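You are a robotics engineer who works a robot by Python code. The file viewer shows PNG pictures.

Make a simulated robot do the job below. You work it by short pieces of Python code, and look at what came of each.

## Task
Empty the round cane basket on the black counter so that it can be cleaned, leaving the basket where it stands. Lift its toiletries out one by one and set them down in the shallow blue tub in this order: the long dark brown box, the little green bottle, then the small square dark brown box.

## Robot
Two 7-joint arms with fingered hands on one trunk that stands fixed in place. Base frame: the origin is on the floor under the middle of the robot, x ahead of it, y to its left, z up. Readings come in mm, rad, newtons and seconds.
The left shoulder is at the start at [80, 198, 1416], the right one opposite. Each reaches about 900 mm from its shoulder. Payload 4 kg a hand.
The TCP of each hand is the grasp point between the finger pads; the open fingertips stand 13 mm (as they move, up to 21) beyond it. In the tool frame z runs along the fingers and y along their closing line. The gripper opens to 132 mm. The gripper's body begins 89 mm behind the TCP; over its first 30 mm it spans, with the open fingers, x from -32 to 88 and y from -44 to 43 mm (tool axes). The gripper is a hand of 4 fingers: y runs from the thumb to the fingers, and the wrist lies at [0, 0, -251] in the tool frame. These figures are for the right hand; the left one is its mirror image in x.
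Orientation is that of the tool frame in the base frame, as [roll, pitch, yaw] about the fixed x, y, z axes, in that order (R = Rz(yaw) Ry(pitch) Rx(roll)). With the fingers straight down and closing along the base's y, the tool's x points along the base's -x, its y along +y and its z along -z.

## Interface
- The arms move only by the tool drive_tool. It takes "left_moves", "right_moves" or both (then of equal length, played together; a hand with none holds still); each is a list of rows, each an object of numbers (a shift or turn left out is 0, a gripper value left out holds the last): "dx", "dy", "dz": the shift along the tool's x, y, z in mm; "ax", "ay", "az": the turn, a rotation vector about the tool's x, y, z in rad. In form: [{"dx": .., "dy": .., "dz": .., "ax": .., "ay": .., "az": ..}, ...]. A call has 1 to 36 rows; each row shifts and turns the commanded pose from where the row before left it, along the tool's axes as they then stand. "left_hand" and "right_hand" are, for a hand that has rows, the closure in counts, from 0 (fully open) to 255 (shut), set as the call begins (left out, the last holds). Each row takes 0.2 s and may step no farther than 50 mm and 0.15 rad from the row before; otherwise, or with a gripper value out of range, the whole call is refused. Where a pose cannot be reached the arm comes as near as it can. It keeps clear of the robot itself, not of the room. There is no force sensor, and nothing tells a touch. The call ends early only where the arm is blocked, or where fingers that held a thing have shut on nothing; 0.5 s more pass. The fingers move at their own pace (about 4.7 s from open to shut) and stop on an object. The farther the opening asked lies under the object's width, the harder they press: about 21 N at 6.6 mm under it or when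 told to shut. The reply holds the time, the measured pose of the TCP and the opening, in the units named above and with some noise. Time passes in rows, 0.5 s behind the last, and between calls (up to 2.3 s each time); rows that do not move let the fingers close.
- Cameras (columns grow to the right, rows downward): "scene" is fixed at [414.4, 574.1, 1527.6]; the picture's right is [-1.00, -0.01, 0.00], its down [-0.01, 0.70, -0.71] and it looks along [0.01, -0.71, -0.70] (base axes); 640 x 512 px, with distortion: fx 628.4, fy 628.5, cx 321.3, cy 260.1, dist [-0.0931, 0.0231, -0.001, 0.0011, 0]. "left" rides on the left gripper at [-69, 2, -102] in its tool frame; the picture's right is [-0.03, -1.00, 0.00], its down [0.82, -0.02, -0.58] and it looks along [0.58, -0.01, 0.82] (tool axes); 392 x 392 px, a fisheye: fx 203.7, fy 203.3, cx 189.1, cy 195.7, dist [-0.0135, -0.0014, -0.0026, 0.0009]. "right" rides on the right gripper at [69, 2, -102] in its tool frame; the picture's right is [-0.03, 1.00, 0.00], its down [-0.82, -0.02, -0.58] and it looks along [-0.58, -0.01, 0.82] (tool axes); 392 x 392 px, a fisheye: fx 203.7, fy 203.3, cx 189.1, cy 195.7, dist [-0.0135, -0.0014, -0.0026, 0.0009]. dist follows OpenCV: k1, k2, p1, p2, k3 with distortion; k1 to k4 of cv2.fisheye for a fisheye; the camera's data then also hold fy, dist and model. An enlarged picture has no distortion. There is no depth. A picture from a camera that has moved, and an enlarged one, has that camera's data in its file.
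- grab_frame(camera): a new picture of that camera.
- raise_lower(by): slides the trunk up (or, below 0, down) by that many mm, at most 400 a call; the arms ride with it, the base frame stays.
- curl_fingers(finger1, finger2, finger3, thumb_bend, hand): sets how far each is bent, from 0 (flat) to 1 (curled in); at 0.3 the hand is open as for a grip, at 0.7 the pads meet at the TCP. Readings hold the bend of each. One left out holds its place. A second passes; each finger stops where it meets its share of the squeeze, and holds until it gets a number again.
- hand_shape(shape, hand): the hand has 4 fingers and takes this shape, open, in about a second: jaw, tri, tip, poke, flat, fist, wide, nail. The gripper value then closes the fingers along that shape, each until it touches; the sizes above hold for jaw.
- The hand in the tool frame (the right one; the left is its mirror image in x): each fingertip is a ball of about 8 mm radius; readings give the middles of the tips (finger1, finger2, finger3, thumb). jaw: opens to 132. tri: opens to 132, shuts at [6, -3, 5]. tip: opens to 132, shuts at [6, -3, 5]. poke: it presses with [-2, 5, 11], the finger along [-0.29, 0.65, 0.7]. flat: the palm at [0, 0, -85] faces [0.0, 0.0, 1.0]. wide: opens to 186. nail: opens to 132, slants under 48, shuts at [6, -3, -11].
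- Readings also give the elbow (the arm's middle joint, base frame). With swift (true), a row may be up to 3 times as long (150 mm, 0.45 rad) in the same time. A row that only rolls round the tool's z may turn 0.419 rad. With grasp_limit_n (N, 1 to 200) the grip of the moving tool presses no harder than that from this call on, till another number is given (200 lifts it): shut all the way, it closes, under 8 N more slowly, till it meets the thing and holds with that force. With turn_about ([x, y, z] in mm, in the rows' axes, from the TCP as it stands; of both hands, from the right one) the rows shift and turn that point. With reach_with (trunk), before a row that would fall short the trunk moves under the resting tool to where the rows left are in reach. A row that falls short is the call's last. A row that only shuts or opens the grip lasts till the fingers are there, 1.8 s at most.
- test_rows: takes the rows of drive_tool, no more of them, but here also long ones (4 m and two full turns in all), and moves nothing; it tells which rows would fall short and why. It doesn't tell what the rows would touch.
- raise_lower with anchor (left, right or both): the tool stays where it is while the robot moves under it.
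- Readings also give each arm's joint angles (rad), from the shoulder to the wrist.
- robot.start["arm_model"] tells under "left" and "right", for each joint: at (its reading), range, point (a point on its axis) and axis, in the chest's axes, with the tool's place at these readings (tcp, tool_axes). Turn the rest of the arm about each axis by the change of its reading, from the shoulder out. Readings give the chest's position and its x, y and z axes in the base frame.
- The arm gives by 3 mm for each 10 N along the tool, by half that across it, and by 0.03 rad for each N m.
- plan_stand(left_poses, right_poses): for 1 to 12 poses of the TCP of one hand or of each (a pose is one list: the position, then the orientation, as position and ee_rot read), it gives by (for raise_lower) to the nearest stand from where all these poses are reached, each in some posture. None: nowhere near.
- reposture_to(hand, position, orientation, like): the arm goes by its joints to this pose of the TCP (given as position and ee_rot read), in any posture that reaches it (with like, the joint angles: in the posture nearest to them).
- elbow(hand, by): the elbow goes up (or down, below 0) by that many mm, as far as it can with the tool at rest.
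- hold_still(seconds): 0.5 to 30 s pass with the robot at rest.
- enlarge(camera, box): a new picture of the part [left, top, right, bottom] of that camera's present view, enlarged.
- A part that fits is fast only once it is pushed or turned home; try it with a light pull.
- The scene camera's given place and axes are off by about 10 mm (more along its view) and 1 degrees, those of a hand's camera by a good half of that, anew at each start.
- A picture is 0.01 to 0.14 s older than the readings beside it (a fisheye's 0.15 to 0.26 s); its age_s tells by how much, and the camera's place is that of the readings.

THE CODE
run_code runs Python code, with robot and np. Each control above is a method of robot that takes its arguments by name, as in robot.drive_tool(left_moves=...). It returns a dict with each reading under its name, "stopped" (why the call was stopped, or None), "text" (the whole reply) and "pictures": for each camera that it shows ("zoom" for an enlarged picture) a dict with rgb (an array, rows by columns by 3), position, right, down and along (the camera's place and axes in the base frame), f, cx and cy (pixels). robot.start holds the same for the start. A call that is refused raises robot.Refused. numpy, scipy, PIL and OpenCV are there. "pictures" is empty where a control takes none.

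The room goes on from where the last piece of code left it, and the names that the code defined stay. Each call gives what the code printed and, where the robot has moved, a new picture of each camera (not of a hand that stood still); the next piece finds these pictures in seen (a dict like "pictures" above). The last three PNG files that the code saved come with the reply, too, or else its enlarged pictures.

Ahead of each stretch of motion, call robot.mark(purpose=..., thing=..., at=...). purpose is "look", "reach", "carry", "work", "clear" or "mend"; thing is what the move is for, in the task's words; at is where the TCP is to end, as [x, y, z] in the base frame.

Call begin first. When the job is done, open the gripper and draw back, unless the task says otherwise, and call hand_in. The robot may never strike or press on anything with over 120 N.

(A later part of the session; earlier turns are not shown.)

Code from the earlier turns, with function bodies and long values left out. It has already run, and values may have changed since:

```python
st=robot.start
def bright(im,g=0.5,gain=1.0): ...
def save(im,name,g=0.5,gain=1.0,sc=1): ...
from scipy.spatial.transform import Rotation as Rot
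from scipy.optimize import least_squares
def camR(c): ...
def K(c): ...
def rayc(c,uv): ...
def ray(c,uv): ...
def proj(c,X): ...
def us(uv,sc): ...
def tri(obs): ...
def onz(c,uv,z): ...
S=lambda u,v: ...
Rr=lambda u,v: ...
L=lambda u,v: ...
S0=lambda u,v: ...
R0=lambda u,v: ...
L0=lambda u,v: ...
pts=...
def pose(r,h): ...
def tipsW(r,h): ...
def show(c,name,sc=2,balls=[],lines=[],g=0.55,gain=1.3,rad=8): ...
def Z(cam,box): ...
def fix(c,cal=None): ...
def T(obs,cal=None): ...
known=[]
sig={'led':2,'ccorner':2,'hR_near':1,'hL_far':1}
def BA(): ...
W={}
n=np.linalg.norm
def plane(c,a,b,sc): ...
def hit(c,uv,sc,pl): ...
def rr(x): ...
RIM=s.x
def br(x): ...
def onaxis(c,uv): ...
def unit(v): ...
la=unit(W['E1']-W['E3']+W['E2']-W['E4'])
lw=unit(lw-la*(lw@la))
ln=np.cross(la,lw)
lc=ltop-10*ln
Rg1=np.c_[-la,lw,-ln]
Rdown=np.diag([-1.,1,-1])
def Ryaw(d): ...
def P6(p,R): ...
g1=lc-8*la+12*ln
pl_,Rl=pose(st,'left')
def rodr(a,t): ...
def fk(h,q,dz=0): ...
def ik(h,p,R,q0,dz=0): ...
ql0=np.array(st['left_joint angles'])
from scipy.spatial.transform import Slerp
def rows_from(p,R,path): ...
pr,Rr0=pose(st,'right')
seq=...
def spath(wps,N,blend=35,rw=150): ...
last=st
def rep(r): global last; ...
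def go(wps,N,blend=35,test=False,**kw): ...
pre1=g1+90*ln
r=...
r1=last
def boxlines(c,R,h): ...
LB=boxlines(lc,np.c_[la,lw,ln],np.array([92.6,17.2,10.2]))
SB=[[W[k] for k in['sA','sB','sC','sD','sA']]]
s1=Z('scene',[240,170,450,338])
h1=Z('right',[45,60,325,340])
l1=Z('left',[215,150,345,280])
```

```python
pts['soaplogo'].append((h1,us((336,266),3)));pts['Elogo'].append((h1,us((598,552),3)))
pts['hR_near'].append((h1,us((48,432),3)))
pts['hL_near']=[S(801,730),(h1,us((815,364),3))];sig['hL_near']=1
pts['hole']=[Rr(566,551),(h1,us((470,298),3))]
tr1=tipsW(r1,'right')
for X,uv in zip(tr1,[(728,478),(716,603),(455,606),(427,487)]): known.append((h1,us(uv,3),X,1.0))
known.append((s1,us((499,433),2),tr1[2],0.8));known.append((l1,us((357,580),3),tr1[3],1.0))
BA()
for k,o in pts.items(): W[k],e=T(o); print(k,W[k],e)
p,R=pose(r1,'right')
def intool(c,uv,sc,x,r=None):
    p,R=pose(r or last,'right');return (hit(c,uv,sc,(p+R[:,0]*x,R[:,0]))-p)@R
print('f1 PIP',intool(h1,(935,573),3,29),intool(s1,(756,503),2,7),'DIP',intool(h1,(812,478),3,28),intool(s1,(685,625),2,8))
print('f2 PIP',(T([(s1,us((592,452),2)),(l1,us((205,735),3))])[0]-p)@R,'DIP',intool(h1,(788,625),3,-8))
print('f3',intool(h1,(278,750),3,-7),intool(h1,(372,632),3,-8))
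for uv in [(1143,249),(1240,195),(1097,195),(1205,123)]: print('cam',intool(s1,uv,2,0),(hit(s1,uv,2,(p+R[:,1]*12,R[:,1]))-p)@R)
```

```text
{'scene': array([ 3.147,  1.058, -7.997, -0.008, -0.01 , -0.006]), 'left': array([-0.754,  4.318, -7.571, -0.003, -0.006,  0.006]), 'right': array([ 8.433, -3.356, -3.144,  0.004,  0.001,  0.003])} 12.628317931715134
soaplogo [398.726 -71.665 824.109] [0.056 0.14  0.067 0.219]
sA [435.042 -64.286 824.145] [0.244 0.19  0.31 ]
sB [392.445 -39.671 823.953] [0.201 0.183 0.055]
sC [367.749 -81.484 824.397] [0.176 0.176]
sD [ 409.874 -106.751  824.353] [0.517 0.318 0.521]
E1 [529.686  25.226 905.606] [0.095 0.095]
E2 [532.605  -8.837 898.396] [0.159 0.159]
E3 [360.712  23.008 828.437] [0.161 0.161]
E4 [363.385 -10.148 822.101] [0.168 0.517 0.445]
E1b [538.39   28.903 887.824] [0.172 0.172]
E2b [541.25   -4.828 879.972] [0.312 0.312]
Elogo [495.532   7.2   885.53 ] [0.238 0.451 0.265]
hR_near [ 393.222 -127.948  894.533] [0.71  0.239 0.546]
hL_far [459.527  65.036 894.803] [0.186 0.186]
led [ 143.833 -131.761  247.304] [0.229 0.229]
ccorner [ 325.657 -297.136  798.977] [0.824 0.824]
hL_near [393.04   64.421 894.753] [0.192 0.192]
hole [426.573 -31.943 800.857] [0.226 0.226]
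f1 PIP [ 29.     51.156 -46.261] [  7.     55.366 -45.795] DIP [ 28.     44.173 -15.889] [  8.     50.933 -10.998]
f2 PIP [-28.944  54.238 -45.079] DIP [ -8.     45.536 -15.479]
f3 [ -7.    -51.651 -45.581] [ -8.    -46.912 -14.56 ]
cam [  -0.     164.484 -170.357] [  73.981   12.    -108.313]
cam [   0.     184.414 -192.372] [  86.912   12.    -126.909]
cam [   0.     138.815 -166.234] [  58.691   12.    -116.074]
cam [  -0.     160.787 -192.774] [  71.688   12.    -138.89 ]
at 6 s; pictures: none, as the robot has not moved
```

```python
la=unit(W['E1']-W['E3']+W['E2']-W['E4']); lw=W['E1']-W['E2']+W['E3']-W['E4']+W['E1b']-W['E2b']; lw=unit(lw-la*(lw@la)); ln=np.cross(la,lw)
ltop=(W['E1']+W['E2']+W['E3']+W['E4'])/4; lc=ltop-10*ln; Rg1=np.c_[-la,lw,-ln]
RIM=least_squares(rr,RIM).x;print(RIM,lc)
def fingerballs(w):
    t=w/2+8;out=[]
    dip=np.array([np.interp(t,[8,34,74],[23,46,76]),np.interp(t,[8,34,74],[-13,-15,-20])]);pip=np.array([np.interp(t,[8,34,74],[39,53,64]),np.interp(t,[8,34,74],[-42,-45.5,-51])])
    ch=[np.r_[t,5,8],np.r_[dip,10],np.r_[pip,11.5],np.r_[34,-90,11.5]]
    b=np.concatenate([np.linspace(ch[i],ch[i+1],8) for i in range(3)])
    return [np.c_[np.full(len(b),x),sg*b[:,0],b[:,1],b[:,2]] for x,sg in[(18,1),(-18,1),(-18,-1),(18,-1)]]
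def segd(X,a,b):
    a=np.array(a,float);b=np.array(b,float);t=np.clip((X-a)@(b-a)/((b-a)@(b-a)),0,1);return n(X-a-t[:,None]*(b-a),axis=1)
def clear(p,R,w):
    B=np.concatenate(fingerballs(w));X=p+B[:,:3]@R.T;r=B[:,3]
    rad=n(X[:,:2]-RIM[:2],axis=1)
    return dict(rim=(np.hypot(rad-RIM[3],X[:,2]-RIM[2])-4.5-r).min(),hL=(segd(X,W['hL_near'],W['hL_far'])-7-r).min(),hR=(segd(X,W['hR_near'],W['hR_near']+[66,0,0])-7-r).min())
for roll in (0,5,8):
  for sh in (0,2):
    for al in (-8,-12):
      R=Rot.from_rotvec(la*np.radians(roll)).as_matrix()@Rg1
      g=lc+al*la-5*R[:,2]+1*ln-sh*lw
      cs=[clear(g-R[:,2]*d,R,51.5) for d in range(0,90,4)]
      print(roll,sh,al,R[:,2],{k:round(min(c[k] for c in cs),1) for k in cs[0]})
```

```text
[426.308 -31.549 863.6    96.632] [450.607   9.532 854.747]
0 0 -8 [ 0.401  0.222 -0.889] {'rim': np.float64(2.5), 'hL': np.float64(-3.1), 'hR': np.float64(49.9)}
0 0 -12 [ 0.401  0.222 -0.889] {'rim': np.float64(1.2), 'hL': np.float64(-3.2), 'hR': np.float64(49.4)}
0 2 -8 [ 0.401  0.222 -0.889] {'rim': np.float64(4.0), 'hL': np.float64(-1.2), 'hR': np.float64(47.9)}
0 2 -12 [ 0.401  0.222 -0.889] {'rim': np.float64(2.8), 'hL': np.float64(-1.2), 'hR': np.float64(47.4)}
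5 0 -8 [ 0.391  0.306 -0.868] {'rim': np.float64(5.9), 'hL': np.float64(1.2), 'hR': np.float64(41.9)}
5 0 -12 [ 0.391  0.306 -0.868] {'rim': np.float64(4.7), 'hL': np.float64(1.4), 'hR': np.float64(41.3)}
5 2 -8 [ 0.391  0.306 -0.868] {'rim': np.float64(7.5), 'hL': np.float64(3.2), 'hR': np.float64(40.0)}
5 2 -12 [ 0.391  0.306 -0.868] {'rim': np.float64(6.3), 'hL': np.float64(3.3), 'hR': np.float64(39.4)}
8 0 -8 [ 0.383  0.356 -0.853] {'rim': np.float64(7.7), 'hL': np.float64(3.1), 'hR': np.float64(36.7)}
8 0 -12 [ 0.383  0.356 -0.853] {'rim': np.float64(6.6), 'hL': np.float64(3.2), 'hR': np.float64(36.1)}
8 2 -8 [ 0.383  0.356 -0.853] {'rim': np.float64(9.3), 'hL': np.float64(5.1), 'hR': np.float64(34.8)}
8 2 -12 [ 0.383  0.356 -0.853] {'rim': np.float64(8.3), 'hL': np.float64(5.2), 'hR': np.float64(34.2)}
at 6 s; pictures: none, as the robot has not moved
```

```python
Rg=Rot.from_rotvec(la*np.radians(6)).as_matrix()@Rg1
g1=lc-7*la-5*Rg[:,2]+0.5*ln-1.5*lw
robot.mark(purpose='reach',thing='long dark brown box',at=[float(v) for v in g1])
r=go([(g1-45*Rg[:,2],Rg),(g1,Rg)],10,right_hand=163)
print(P6(g1,Rg))
if r['stopped'] is None and n(pose(r,'right')[0]-g1)<3:
    r=robot.drive_tool(right_moves=[{}]*5,right_hand=255,grasp_limit_n=12);rep(r)
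LB=boxlines(lc,np.c_[la,lw,ln],np.array([92.6,17.2,10.2]));SB=[[W[k] for k in['sA','sB','sC','sD','sA']]]
s2=Z('scene',[220,200,420,360]);show(fix(s2),'a.png',2,tipsW(last,'right'),LB+SB)
h2=Z('right',[65,20,305,260]);show(fix(h2),'b.png',3,tipsW(last,'right'),LB+SB)
```

```text
stopped None t 8.1
  right_position [442.2, 6.8, 854.7]
  right_ee_rot [2.821, 0.426, -3.134]
  right_width 46.8
  right_bend [0.56, 0.56, 0.56, 0.56]
  right_fingertips [[18.2, 31.0, 4.5], [-18.4, 30.2, 5.2], [-18.1, -32.3, 5.4], [18.7, -30.8, 4.8]]
  right_joint angles [-0.443, -0.319, 0.393, 1.906, 2.717, 1.761, 1.408]
  left_position [621.6, 138.4, 1134.8]
  chest position [2.5, 0.1, 1308.5]
[442.240792601918, 6.278687692418784, 856.3173494819974, 2.8173434703789546, 0.42596911619959177, -3.131154990238569]
stopped None t 10.1
  right_position [442.2, 6.6, 854.7]
  right_ee_rot [2.821, 0.426, -3.134]
  right_width 32.0
  right_bend [0.62, 0.62, 0.61, 0.6]
  right_fingertips [[18.4, 21.7, 5.1], [-17.7, 21.4, 4.7], [-18.0, -22.9, 4.7], [18.1, -22.6, 4.7]]
  right_joint angles [-0.442, -0.321, 0.393, 1.906, 2.717, 1.761, 1.408]
  left_position [621.6, 138.5, 1134.7]
  chest position [2.5, 0.1, 1308.5]
at 10 s; pictures: scene, right, a.png, b.png
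```

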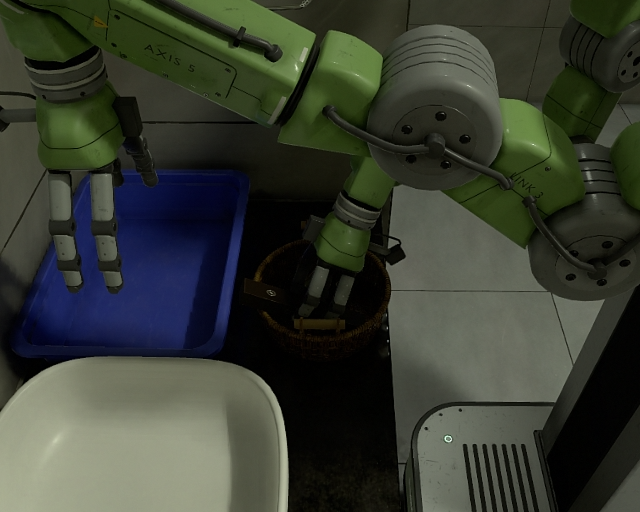

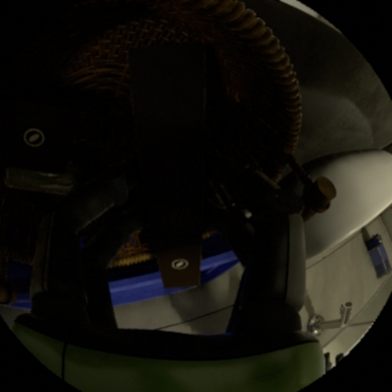

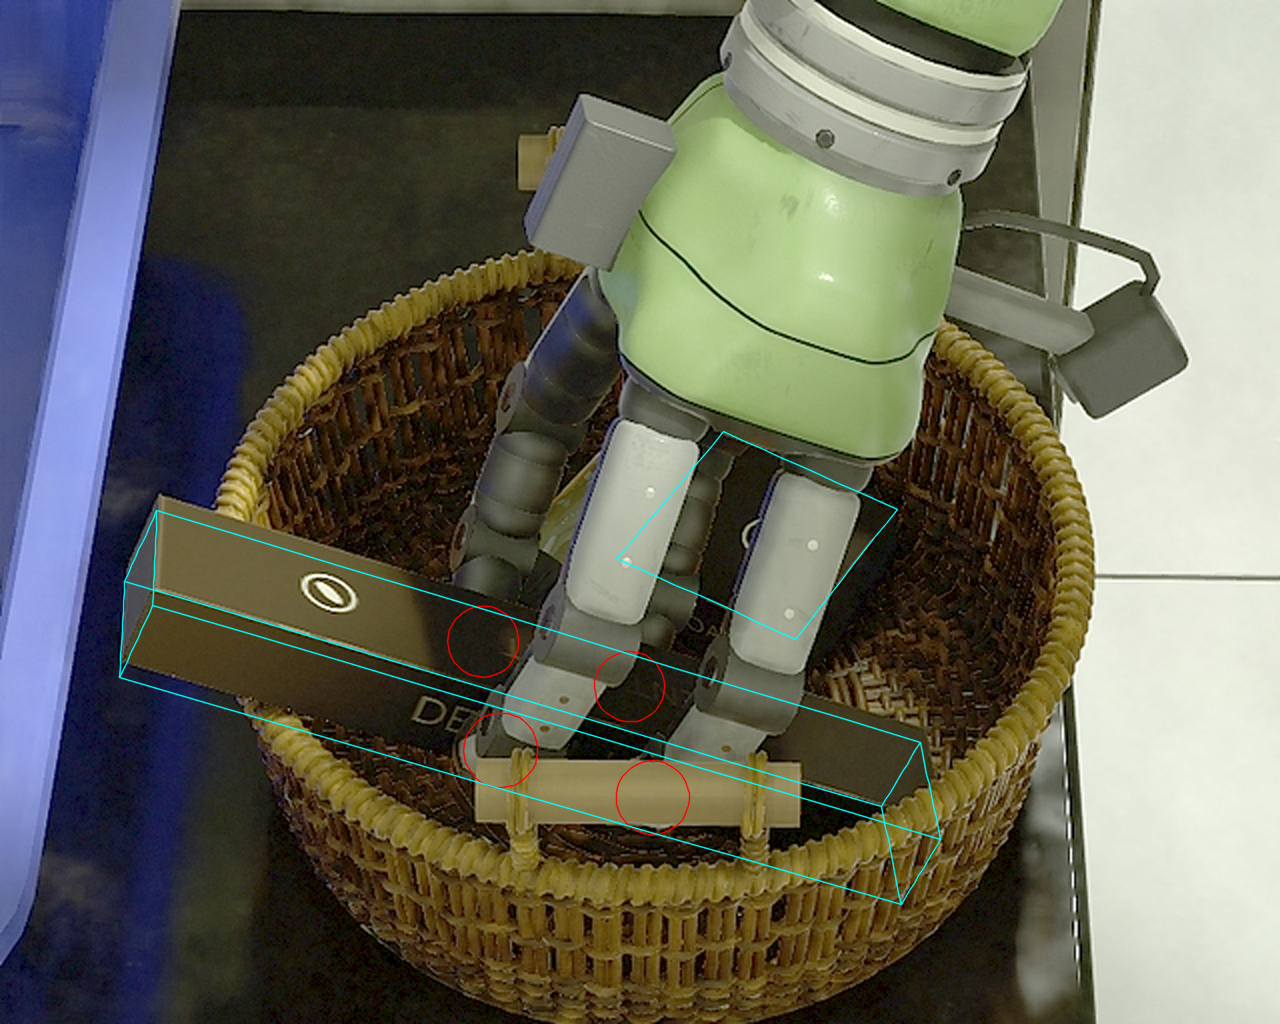

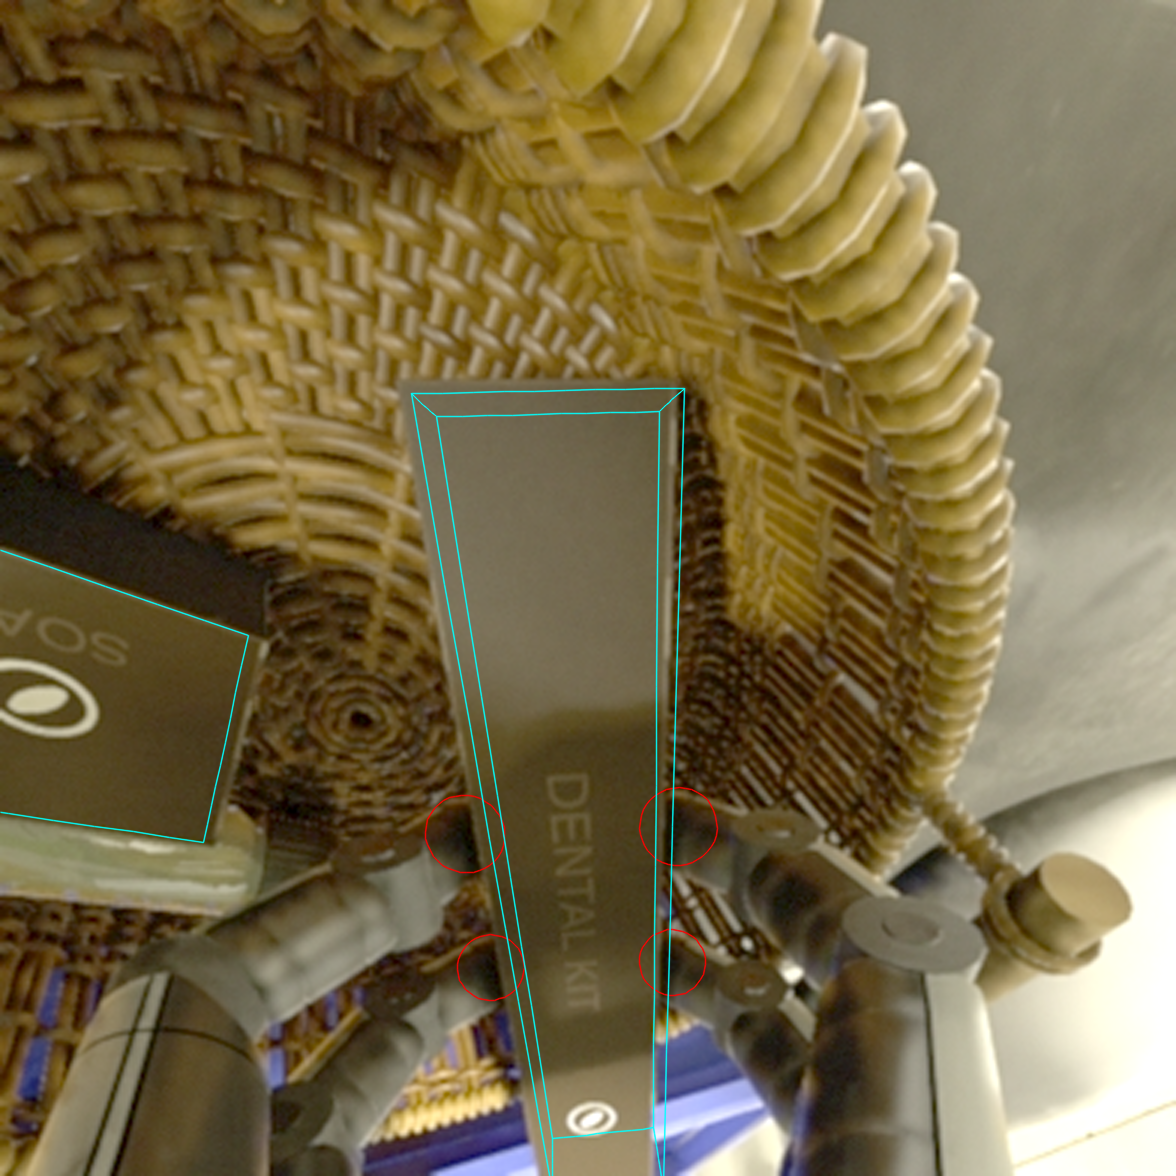

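```python
r2=last
RL=np.c_[la,lw,ln];loc={k:(W[k]-lc)@RL for k in ['E1','E2','E3','E4','E1b','E2b','Elogo']};print(loc)
def fitpose(obs,c0,R0):
    def f(x):
        R=Rot.from_rotvec(x[3:]).as_matrix()@R0;out=[]
        for c,uv,l in obs:
            o,d=ray(fix(c),uv);out.append(np.cross(c0+x[:3]+R@np.array(l)-o,d))
        return np.r_[np.concatenate(out),x[:3]*.01,x[3:]*.5]
    s=least_squares(f,np.zeros(6));print('res',n(s.fun[:-6].reshape(-1,3),axis=1));return c0+s.x[:3],Rot.from_rotvec(s.x[3:]).as_matrix()@R0
cb,Rb=fitpose([(s2,us(uv,2),loc[k]) for k,uv in [('E2',(160,495)),('E1',(153,590)),('E1b',(118,658)),('Elogo',(329,591))]]+[(h2,us(uv,3),loc[k]) for k,uv in[('E4',(401,381)),('E3',(676,378)),('Elogo',(591,1118))]],lc,RL)
p,R=pose(last,'right');cb_t=(cb-p)@R;Rb_t=R.T@Rb
print(cb_t,np.degrees(Rot.from_matrix(Rb_t@Rdown.T).as_rotvec()))
Rp1=Rb_t.T.copy()
pl1=np.array([685,-165,803+10.2])-Rp1@cb_t;print(pl1,Rp1)
Rm=Slerp([0,1],Rot.from_matrix([R,Rp1]))
wp1=[(p+[2,-14,62],Rm(0.15).as_matrix()),(np.array([500,-50,945.]),Rm(0.75).as_matrix()),(np.r_[pl1[:2],935],Rp1),(pl1+[0,0,30],Rp1)]
go(wp1[:-1]+[(pl1-[0,0,4],Rp1)],26,test=True)
for pp,RR in spath([(p,R)]+wp1,26,30):
    C=np.concatenate([np.linspace(l[i],l[i+1],20) for l in boxlines(pp+RR@cb_t,RR@Rb_t,np.array([92.6,17.2,10.2])) for i in range(len(l)-1)])
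    rad=n(C[:,:2]-RIM[:2],axis=1)
    print(pp.round(),'box-rim',(np.hypot(rad-RIM[3],C[:,2]-RIM[2])-4.5).min().round(1),'hL',(segd(C,W['hL_near'],W['hL_far'])-7).min().round(),'tub',(segd(C,[558,-270,880],[558,110,880])-10).min().round(),{k:round(v) for k,v in clear(pp,RR,32).items()})
```

```text
{'E1': array([93.172, 17.467, 10.009]), 'E2': array([ 92.528, -17.467,   9.991]), 'E3': array([-92.6  ,  16.926,   9.672]), 'E4': array([-93.1  , -16.926,  10.328]), 'E1b': array([ 93.786,  16.654, -10.102]), 'E2b': array([ 92.825, -18.078, -10.74 ]), 'Elogo': array([53.606, -0.67 ,  9.863])}
res [0.326 0.113 0.089 0.399 0.337 0.634 0.213]
[-7.481 -0.11   1.617] [5.515 0.238 0.499]
[ 677.513 -165.109  814.786] [[-1.    -0.009  0.004]
 [-0.008  0.995  0.096]
 [-0.005  0.096 -0.995]]
every row is in reach
right fingertips at the last pose, as now bent (base frame): [[660.0, -143.0, 810.0], [696.0, -143.0, 811.0], [696.0, -188.0, 806.0], [660.0, -188.0, 806.0]]
[442.   6. 857.] box-rim 5.6 hL 40.0 tub 8.0 {'rim': 14, 'hL': 9, 'hR': 56}
[442.   5. 862.] box-rim 9.9 hL 40.0 tub 9.0 {'rim': 17, 'hL': 11, 'hR': 55}
[443.   3. 871.] box-rim 16.0 hL 40.0 tub 13.0 {'rim': 21, 'hL': 13, 'hR': 53}
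[443.   0. 882.] box-rim 11.0 hL 40.0 tub 21.0 {'rim': 30, 'hL': 16, 'hR': 51}
[444.  -3. 896.] box-rim 15.3 hL 42.0 tub 32.0 {'rim': 39, 'hL': 23, 'hR': 51}
[448.  -8. 909.] box-rim 24.1 hL 47.0 tub 40.0 {'rim': 52, 'hL': 34, 'hR': 53}
[457. -17. 921.] box-rim 40.3 hL 56.0 tub 45.0 {'rim': 57, 'hL': 46, 'hR': 55}
[471. -28. 930.] box-rim 58.4 hL 68.0 tub 45.0 {'rim': 55, 'hL': 60, 'hR': 54}
[487. -40. 938.] box-rim 61.0 hL 83.0 tub 46.0 {'rim': 57, 'hL': 76, 'hR': 51}
[506. -53. 943.] box-rim 62.4 hL 98.0 tub 46.0 {'rim': 59, 'hL': 92, 'hR': 53}
[526. -67. 944.] box-rim 60.8 hL 111.0 tub 44.0 {'rim': 58, 'hL': 109, 'hR': 58}
[547. -80. 942.] box-rim 57.6 hL 125.0 tub 41.0 {'rim': 63, 'hL': 128, 'hR': 69}
[568. -94. 941.] box-rim 55.3 hL 140.0 tub 38.0 {'rim': 69, 'hL': 149, 'hR': 85}
[ 589. -108.  940.] box-rim 56.2 hL 158.0 tub 36.0 {'rim': 81, 'hL': 171, 'hR': 104}
[ 611. -122.  939.] box-rim 61.6 hL 177.0 tub 35.0 {'rim': 97, 'hL': 193, 'hR': 125}
[ 631. -135.  938.] box-rim 74.4 hL 197.0 tub 34.0 {'rim': 115, 'hL': 216, 'hR': 145}
[ 651. -148.  937.] box-rim 91.1 hL 217.0 tub 34.0 {'rim': 135, 'hL': 238, 'hR': 163}
[ 667. -158.  932.] box-rim 104.4 hL 234.0 tub 36.0 {'rim': 149, 'hL': 255, 'hR': 178}
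[ 675. -164.  921.] box-rim 108.3 hL 242.0 tub 33.0 {'rim': 155, 'hL': 262, 'hR': 184}
[ 678. -165.  904.] box-rim 105.5 hL 244.0 tub 27.0 {'rim': 152, 'hL': 261, 'hR': 185}
[ 678. -165.  887.] box-rim 102.3 hL 244.0 tub 24.0 {'rim': 147, 'hL': 258, 'hR': 183}
[ 678. -165.  873.] box-rim 101.6 hL 244.0 tub 24.0 {'rim': 144, 'hL': 256, 'hR': 182}
[ 678. -165.  861.] box-rim 101.6 hL 245.0 tub 26.0 {'rim': 142, 'hL': 255, 'hR': 182}
[ 678. -165.  852.] box-rim 101.6 hL 246.0 tub 29.0 {'rim': 141, 'hL': 255, 'hR': 181}
[ 678. -165.  847.] box-rim 101.9 hL 247.0 tub 32.0 {'rim': 140, 'hL': 255, 'hR': 181}
[ 678. -165.  845.] box-rim 102.1 hL 247.0 tub 33.0 {'rim': 140, 'hL': 255, 'hR': 181}
at 10 s; pictures: scene
```

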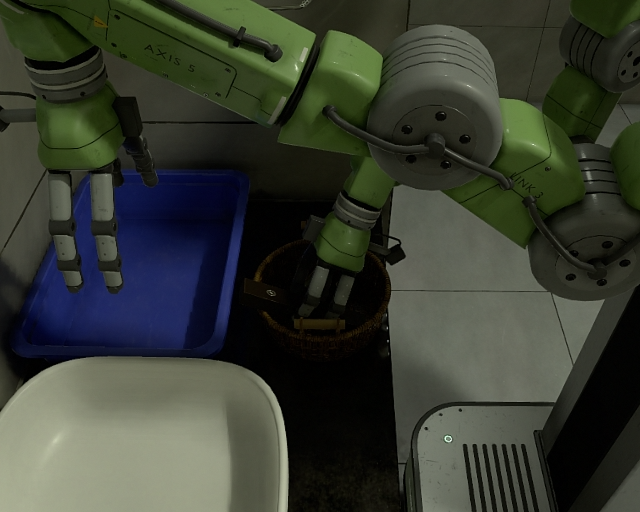

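```python
p,R=pose(last,'right');Rp1=Rdown.copy();pl1=np.array([678,-168,816.])
Rm=Slerp([0,1],Rot.from_matrix([R,Rp1]))
wp1=[(p+[2,-14,62],Rm(0.15).as_matrix()),(np.array([500,-50,945.]),Rm(0.75).as_matrix()),(np.r_[pl1[:2],935],Rp1),(pl1+[0,0,18],Rp1)]
robot.mark(purpose='carry',thing='long dark brown box',at=pl1.tolist())
r=go(wp1,24,blend=30)
r3=last
s3=Z('scene',[90,150,270,294]);p,R=pose(last,'right');LB3=boxlines(p+R@cb_t,R@Rb_t,np.array([92.6,17.2,10.2]))
show(fix(s3),'a.png',2,tipsW(last,'right'),LB3)
h3=Z('right',[45,10,325,290]);show(fix(h3),'b.png',3,tipsW(last,'right'),LB3)
l3=Z('left',[255,30,375,150]);show(fix(l3),'c.png',3,tipsW(last,'right'),LB3)
```

```text
stopped None t 15.9
  right_position [679.6, -168.6, 837.7]
  right_ee_rot [3.134, 0.008, -3.139]
  right_width 31.6
  right_bend [0.62, 0.62, 0.61, 0.6]
  right_fingertips [[18.4, 21.7, 5.1], [-17.7, 21.4, 4.7], [-18.0, -22.9, 4.7], [18.1, -22.6, 4.7]]
  right_joint angles [-0.047, 0.915, 0.026, 0.597, 2.564, 1.847, 1.03]
  left_position [621.9, 138.2, 1134.8]
  chest position [4.4, -0.4, 1309.4]
at 16 s; pictures: scene, right, a.png, b.png, c.png
```

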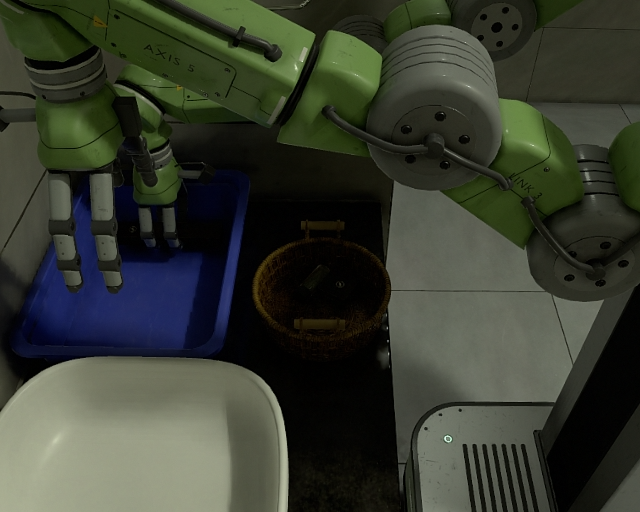

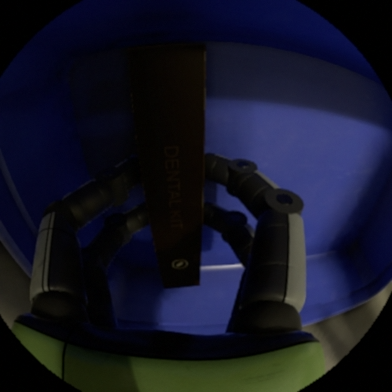

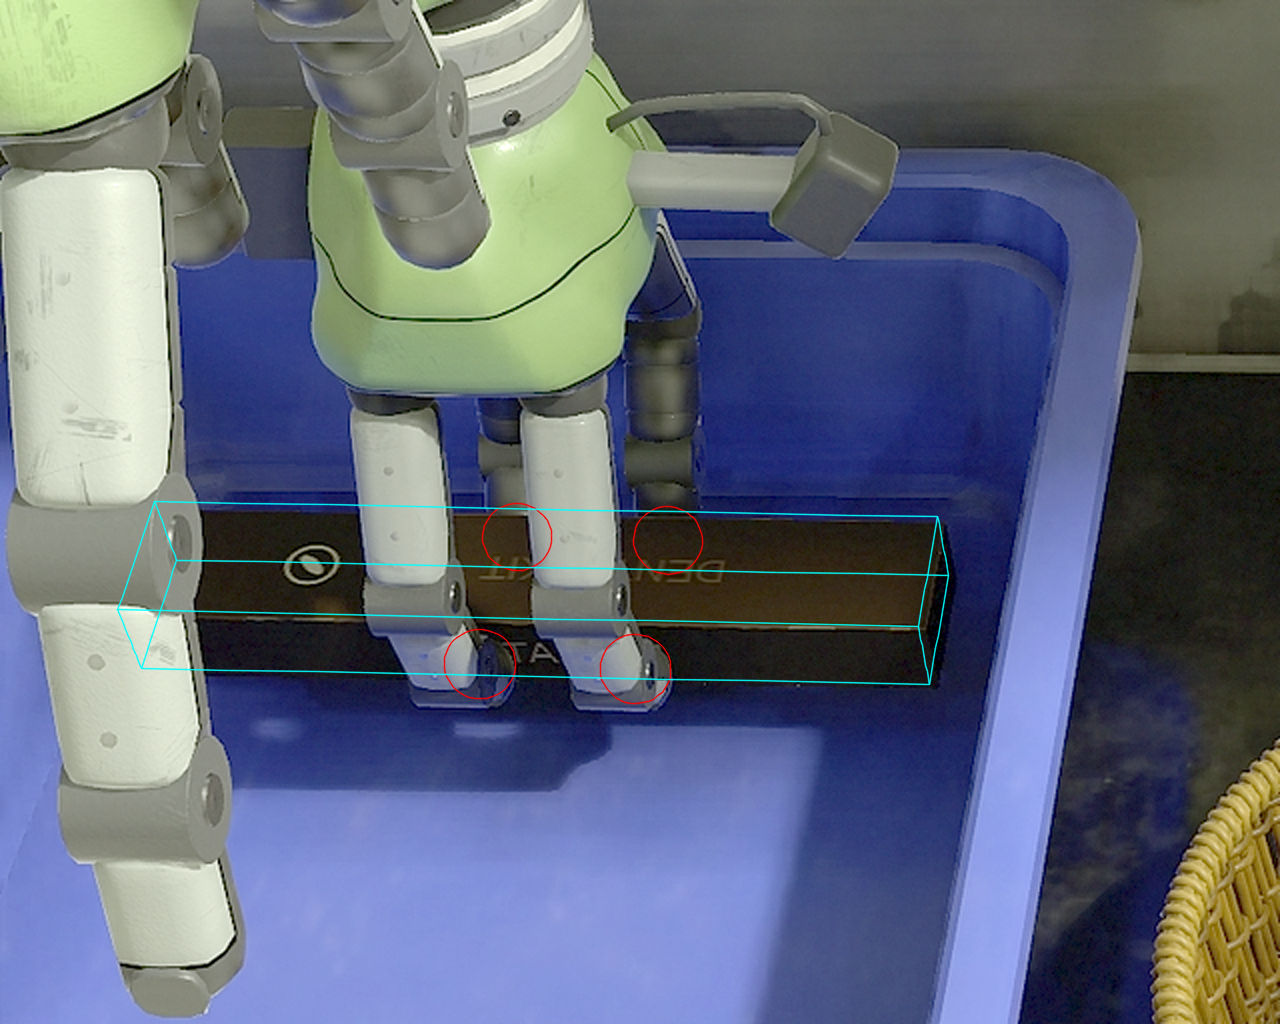

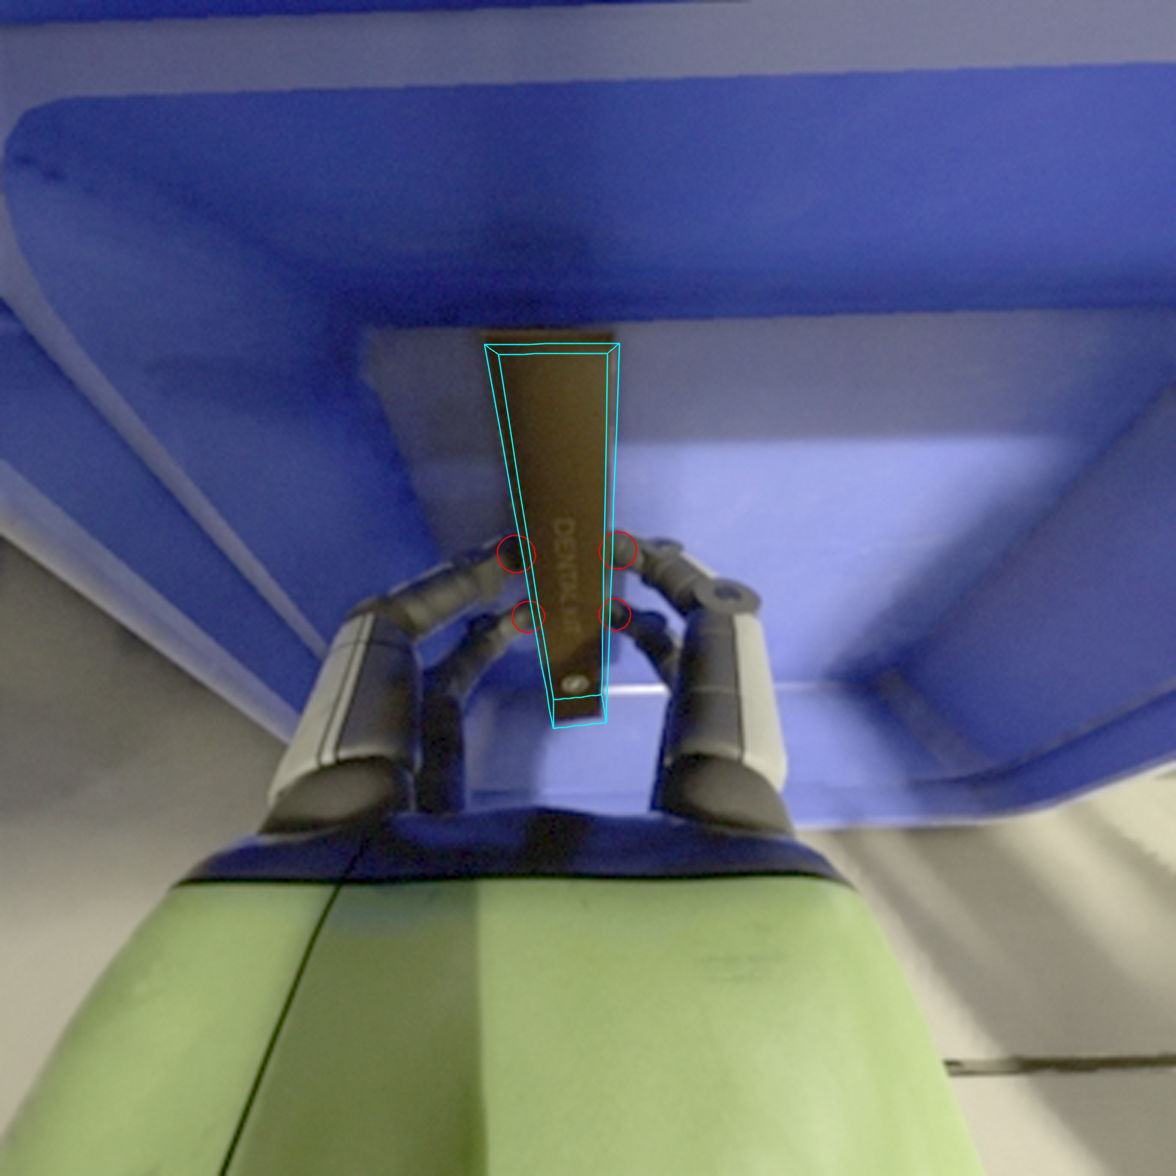

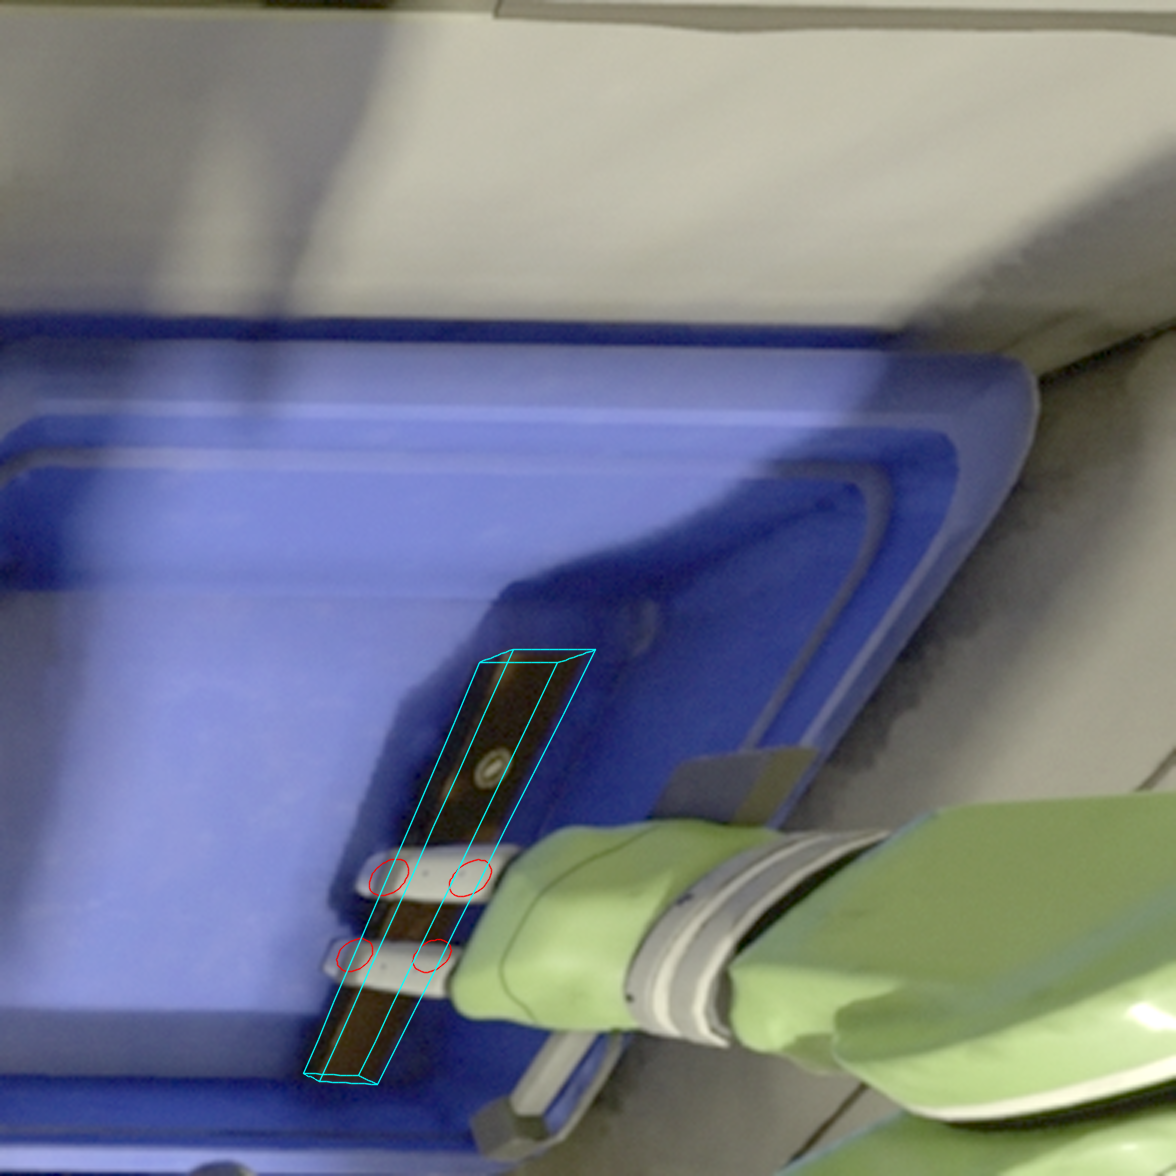

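```python
plh=plane(h3,(630,443),(1040,436),3);pll=plane(l3,(60,1008),(300,1012),3)
for uv in [(820,740),(766,1015)]: print(hit(s3,uv,2,plh),hit(s3,uv,2,pll))
plh=plane(h3,(380,410),(438,545),3)
for uv in [(720,496),(900,498)]: print(hit(s3,uv,2,plh))
plh=plane(h3,(630,322),(1100,309),3)
for uv in [(20,1076),(250,1079)]: print(hit(l3,uv,3,plh))
print(T([(s3,us((312,564),2)),(h3,us((574,684),3)),(l3,us((492,768),3))]))
print('counter/wall',[hit(s3,uv,2,(np.array([0,-297.,0]),np.array([0,1.,0]))) for uv in[(1150,372),(1270,374)]])
```

```text
[ 623.574 -154.725  802.354] [ 625.793 -162.405  794.727]
[626.219 -79.602 788.514] [625.14  -76.289 792.248]
[ 662.972 -244.012  799.982]
[ 618.501 -248.445  796.125]
[586.179  27.441 810.979]
[ 583.474 -136.8    795.619]
(array([ 740.21 , -169.379,  843.095]), array([0.809, 0.712, 1.037]))
counter/wall [array([ 559.715, -297.   ,  797.945]), array([ 528.375, -297.   ,  797.753])]
at 16 s; pictures: none, as the robot has not moved
```

```python
r=go([(np.array([680,-168.5,815.]),Rdown)],6)
s4=Z('scene',[110,185,230,281]);p,R=pose(last,'right');LB3=boxlines(p+R@cb_t,R@Rb_t,np.array([92.6,17.2,10.2]))
show(fix(s4),'a.png',2,tipsW(last,'right'),LB3,g=0.45)
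h4=Z('right',[95,30,265,200]);show(fix(h4),'b.png',3,tipsW(last,'right'),LB3)
```

```text
stopped None t 17.3
  right_position [678.9, -168.2, 818.7]
  right_ee_rot [-3.139, -0.001, 3.136]
  right_width 31.6
  right_bend [0.62, 0.62, 0.61, 0.6]
  right_fingertips [[18.4, 21.7, 5.1], [-17.9, 21.4, 3.8], [-18.0, -22.9, 4.7], [18.1, -22.6, 4.7]]
  right_joint angles [-0.049, 1.025, -0.063, 0.457, 2.621, 1.702, 1.11]
  left_position [618.7, 139.0, 1135.7]
  chest position [3.4, -0.3, 1307.1]
at 17 s; pictures: scene, right, a.png, b.png
```

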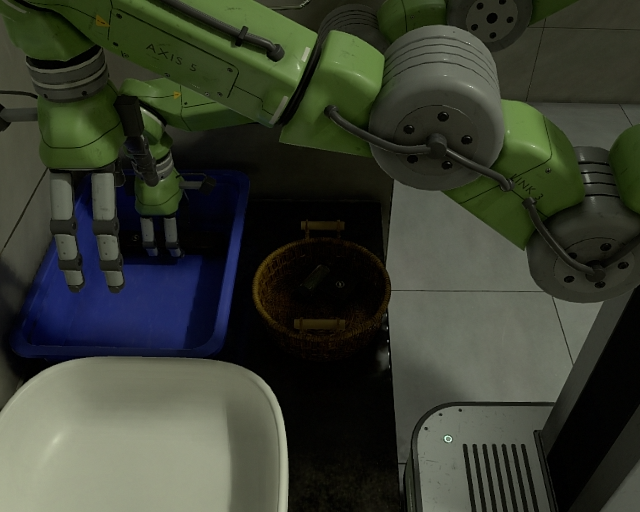

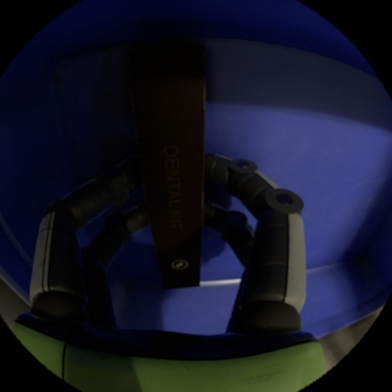

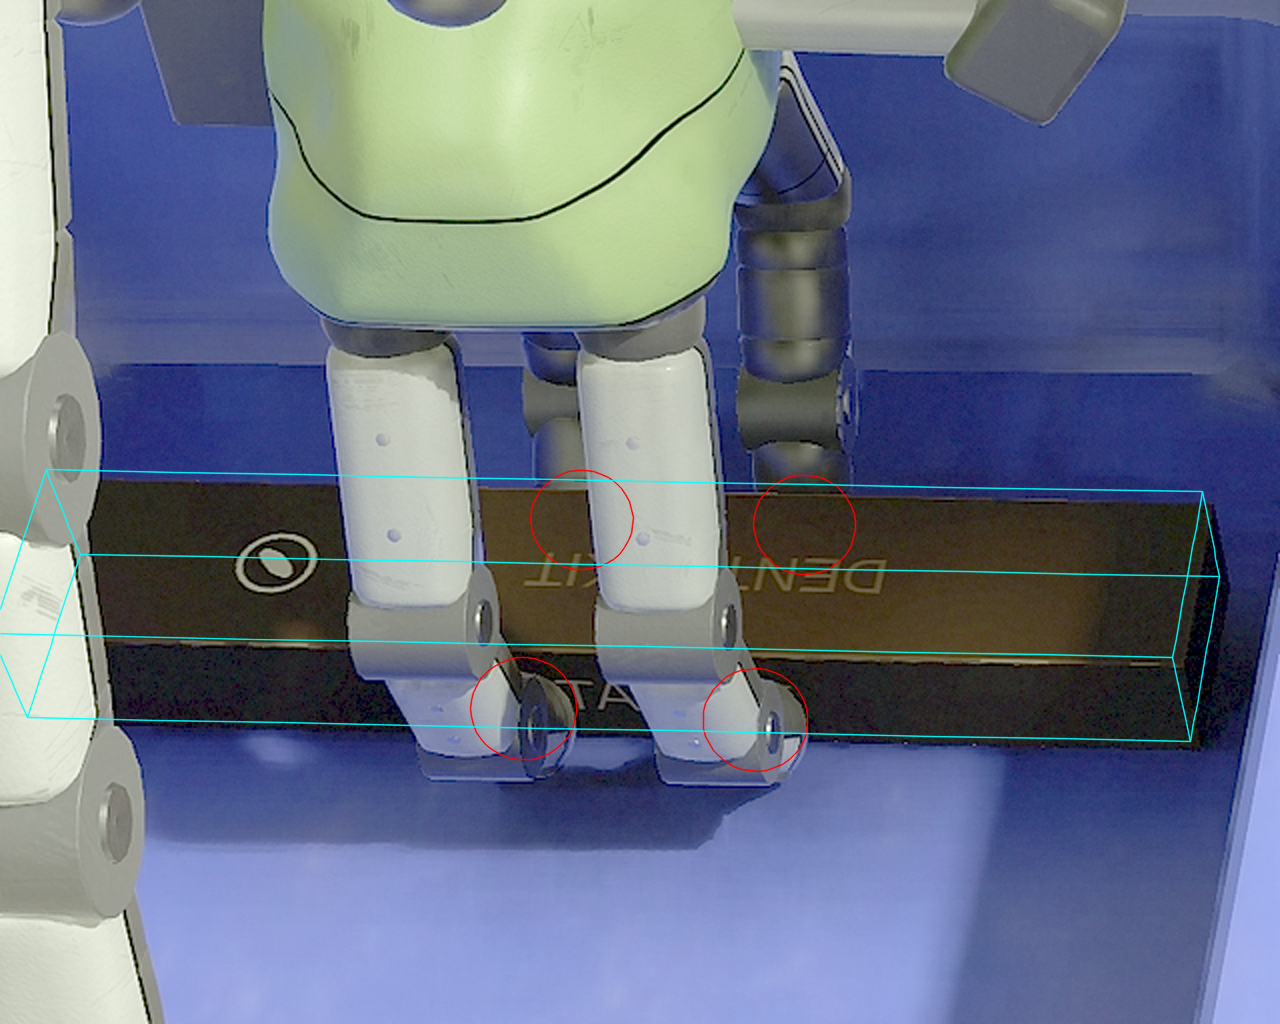

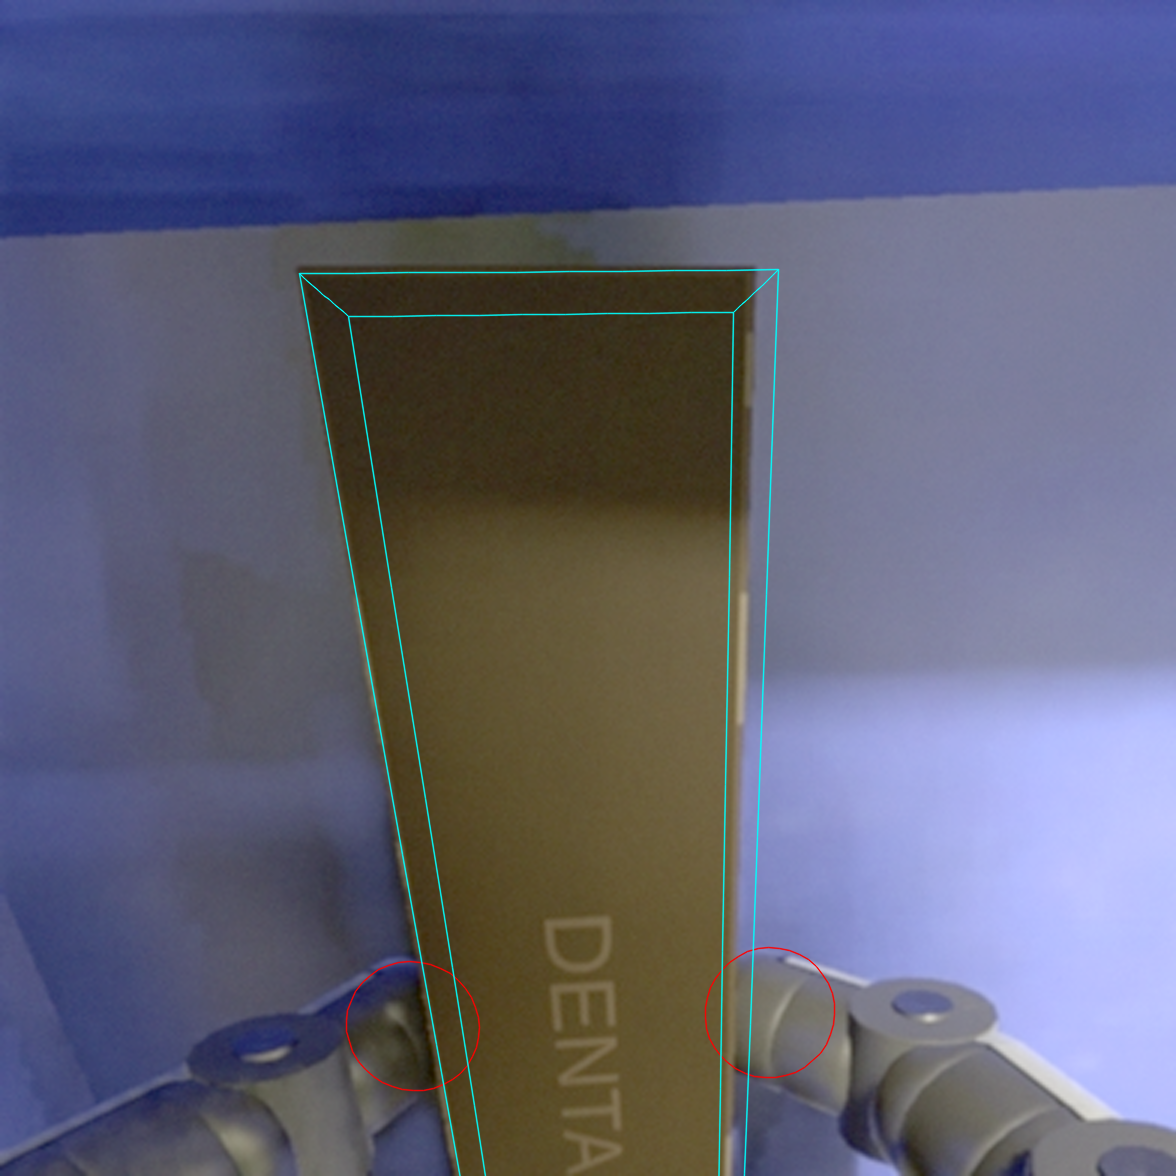

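```python
s5=Z('scene',[270,240,375,324]);show(fix(s5),'a.png',2,[],SB,g=0.5)
l5=Z('left',[240,155,300,215]);show(fix(l5),'b.png',3,[],SB,g=0.5)
```

```text
at 17 s; pictures: a.png, b.png
```

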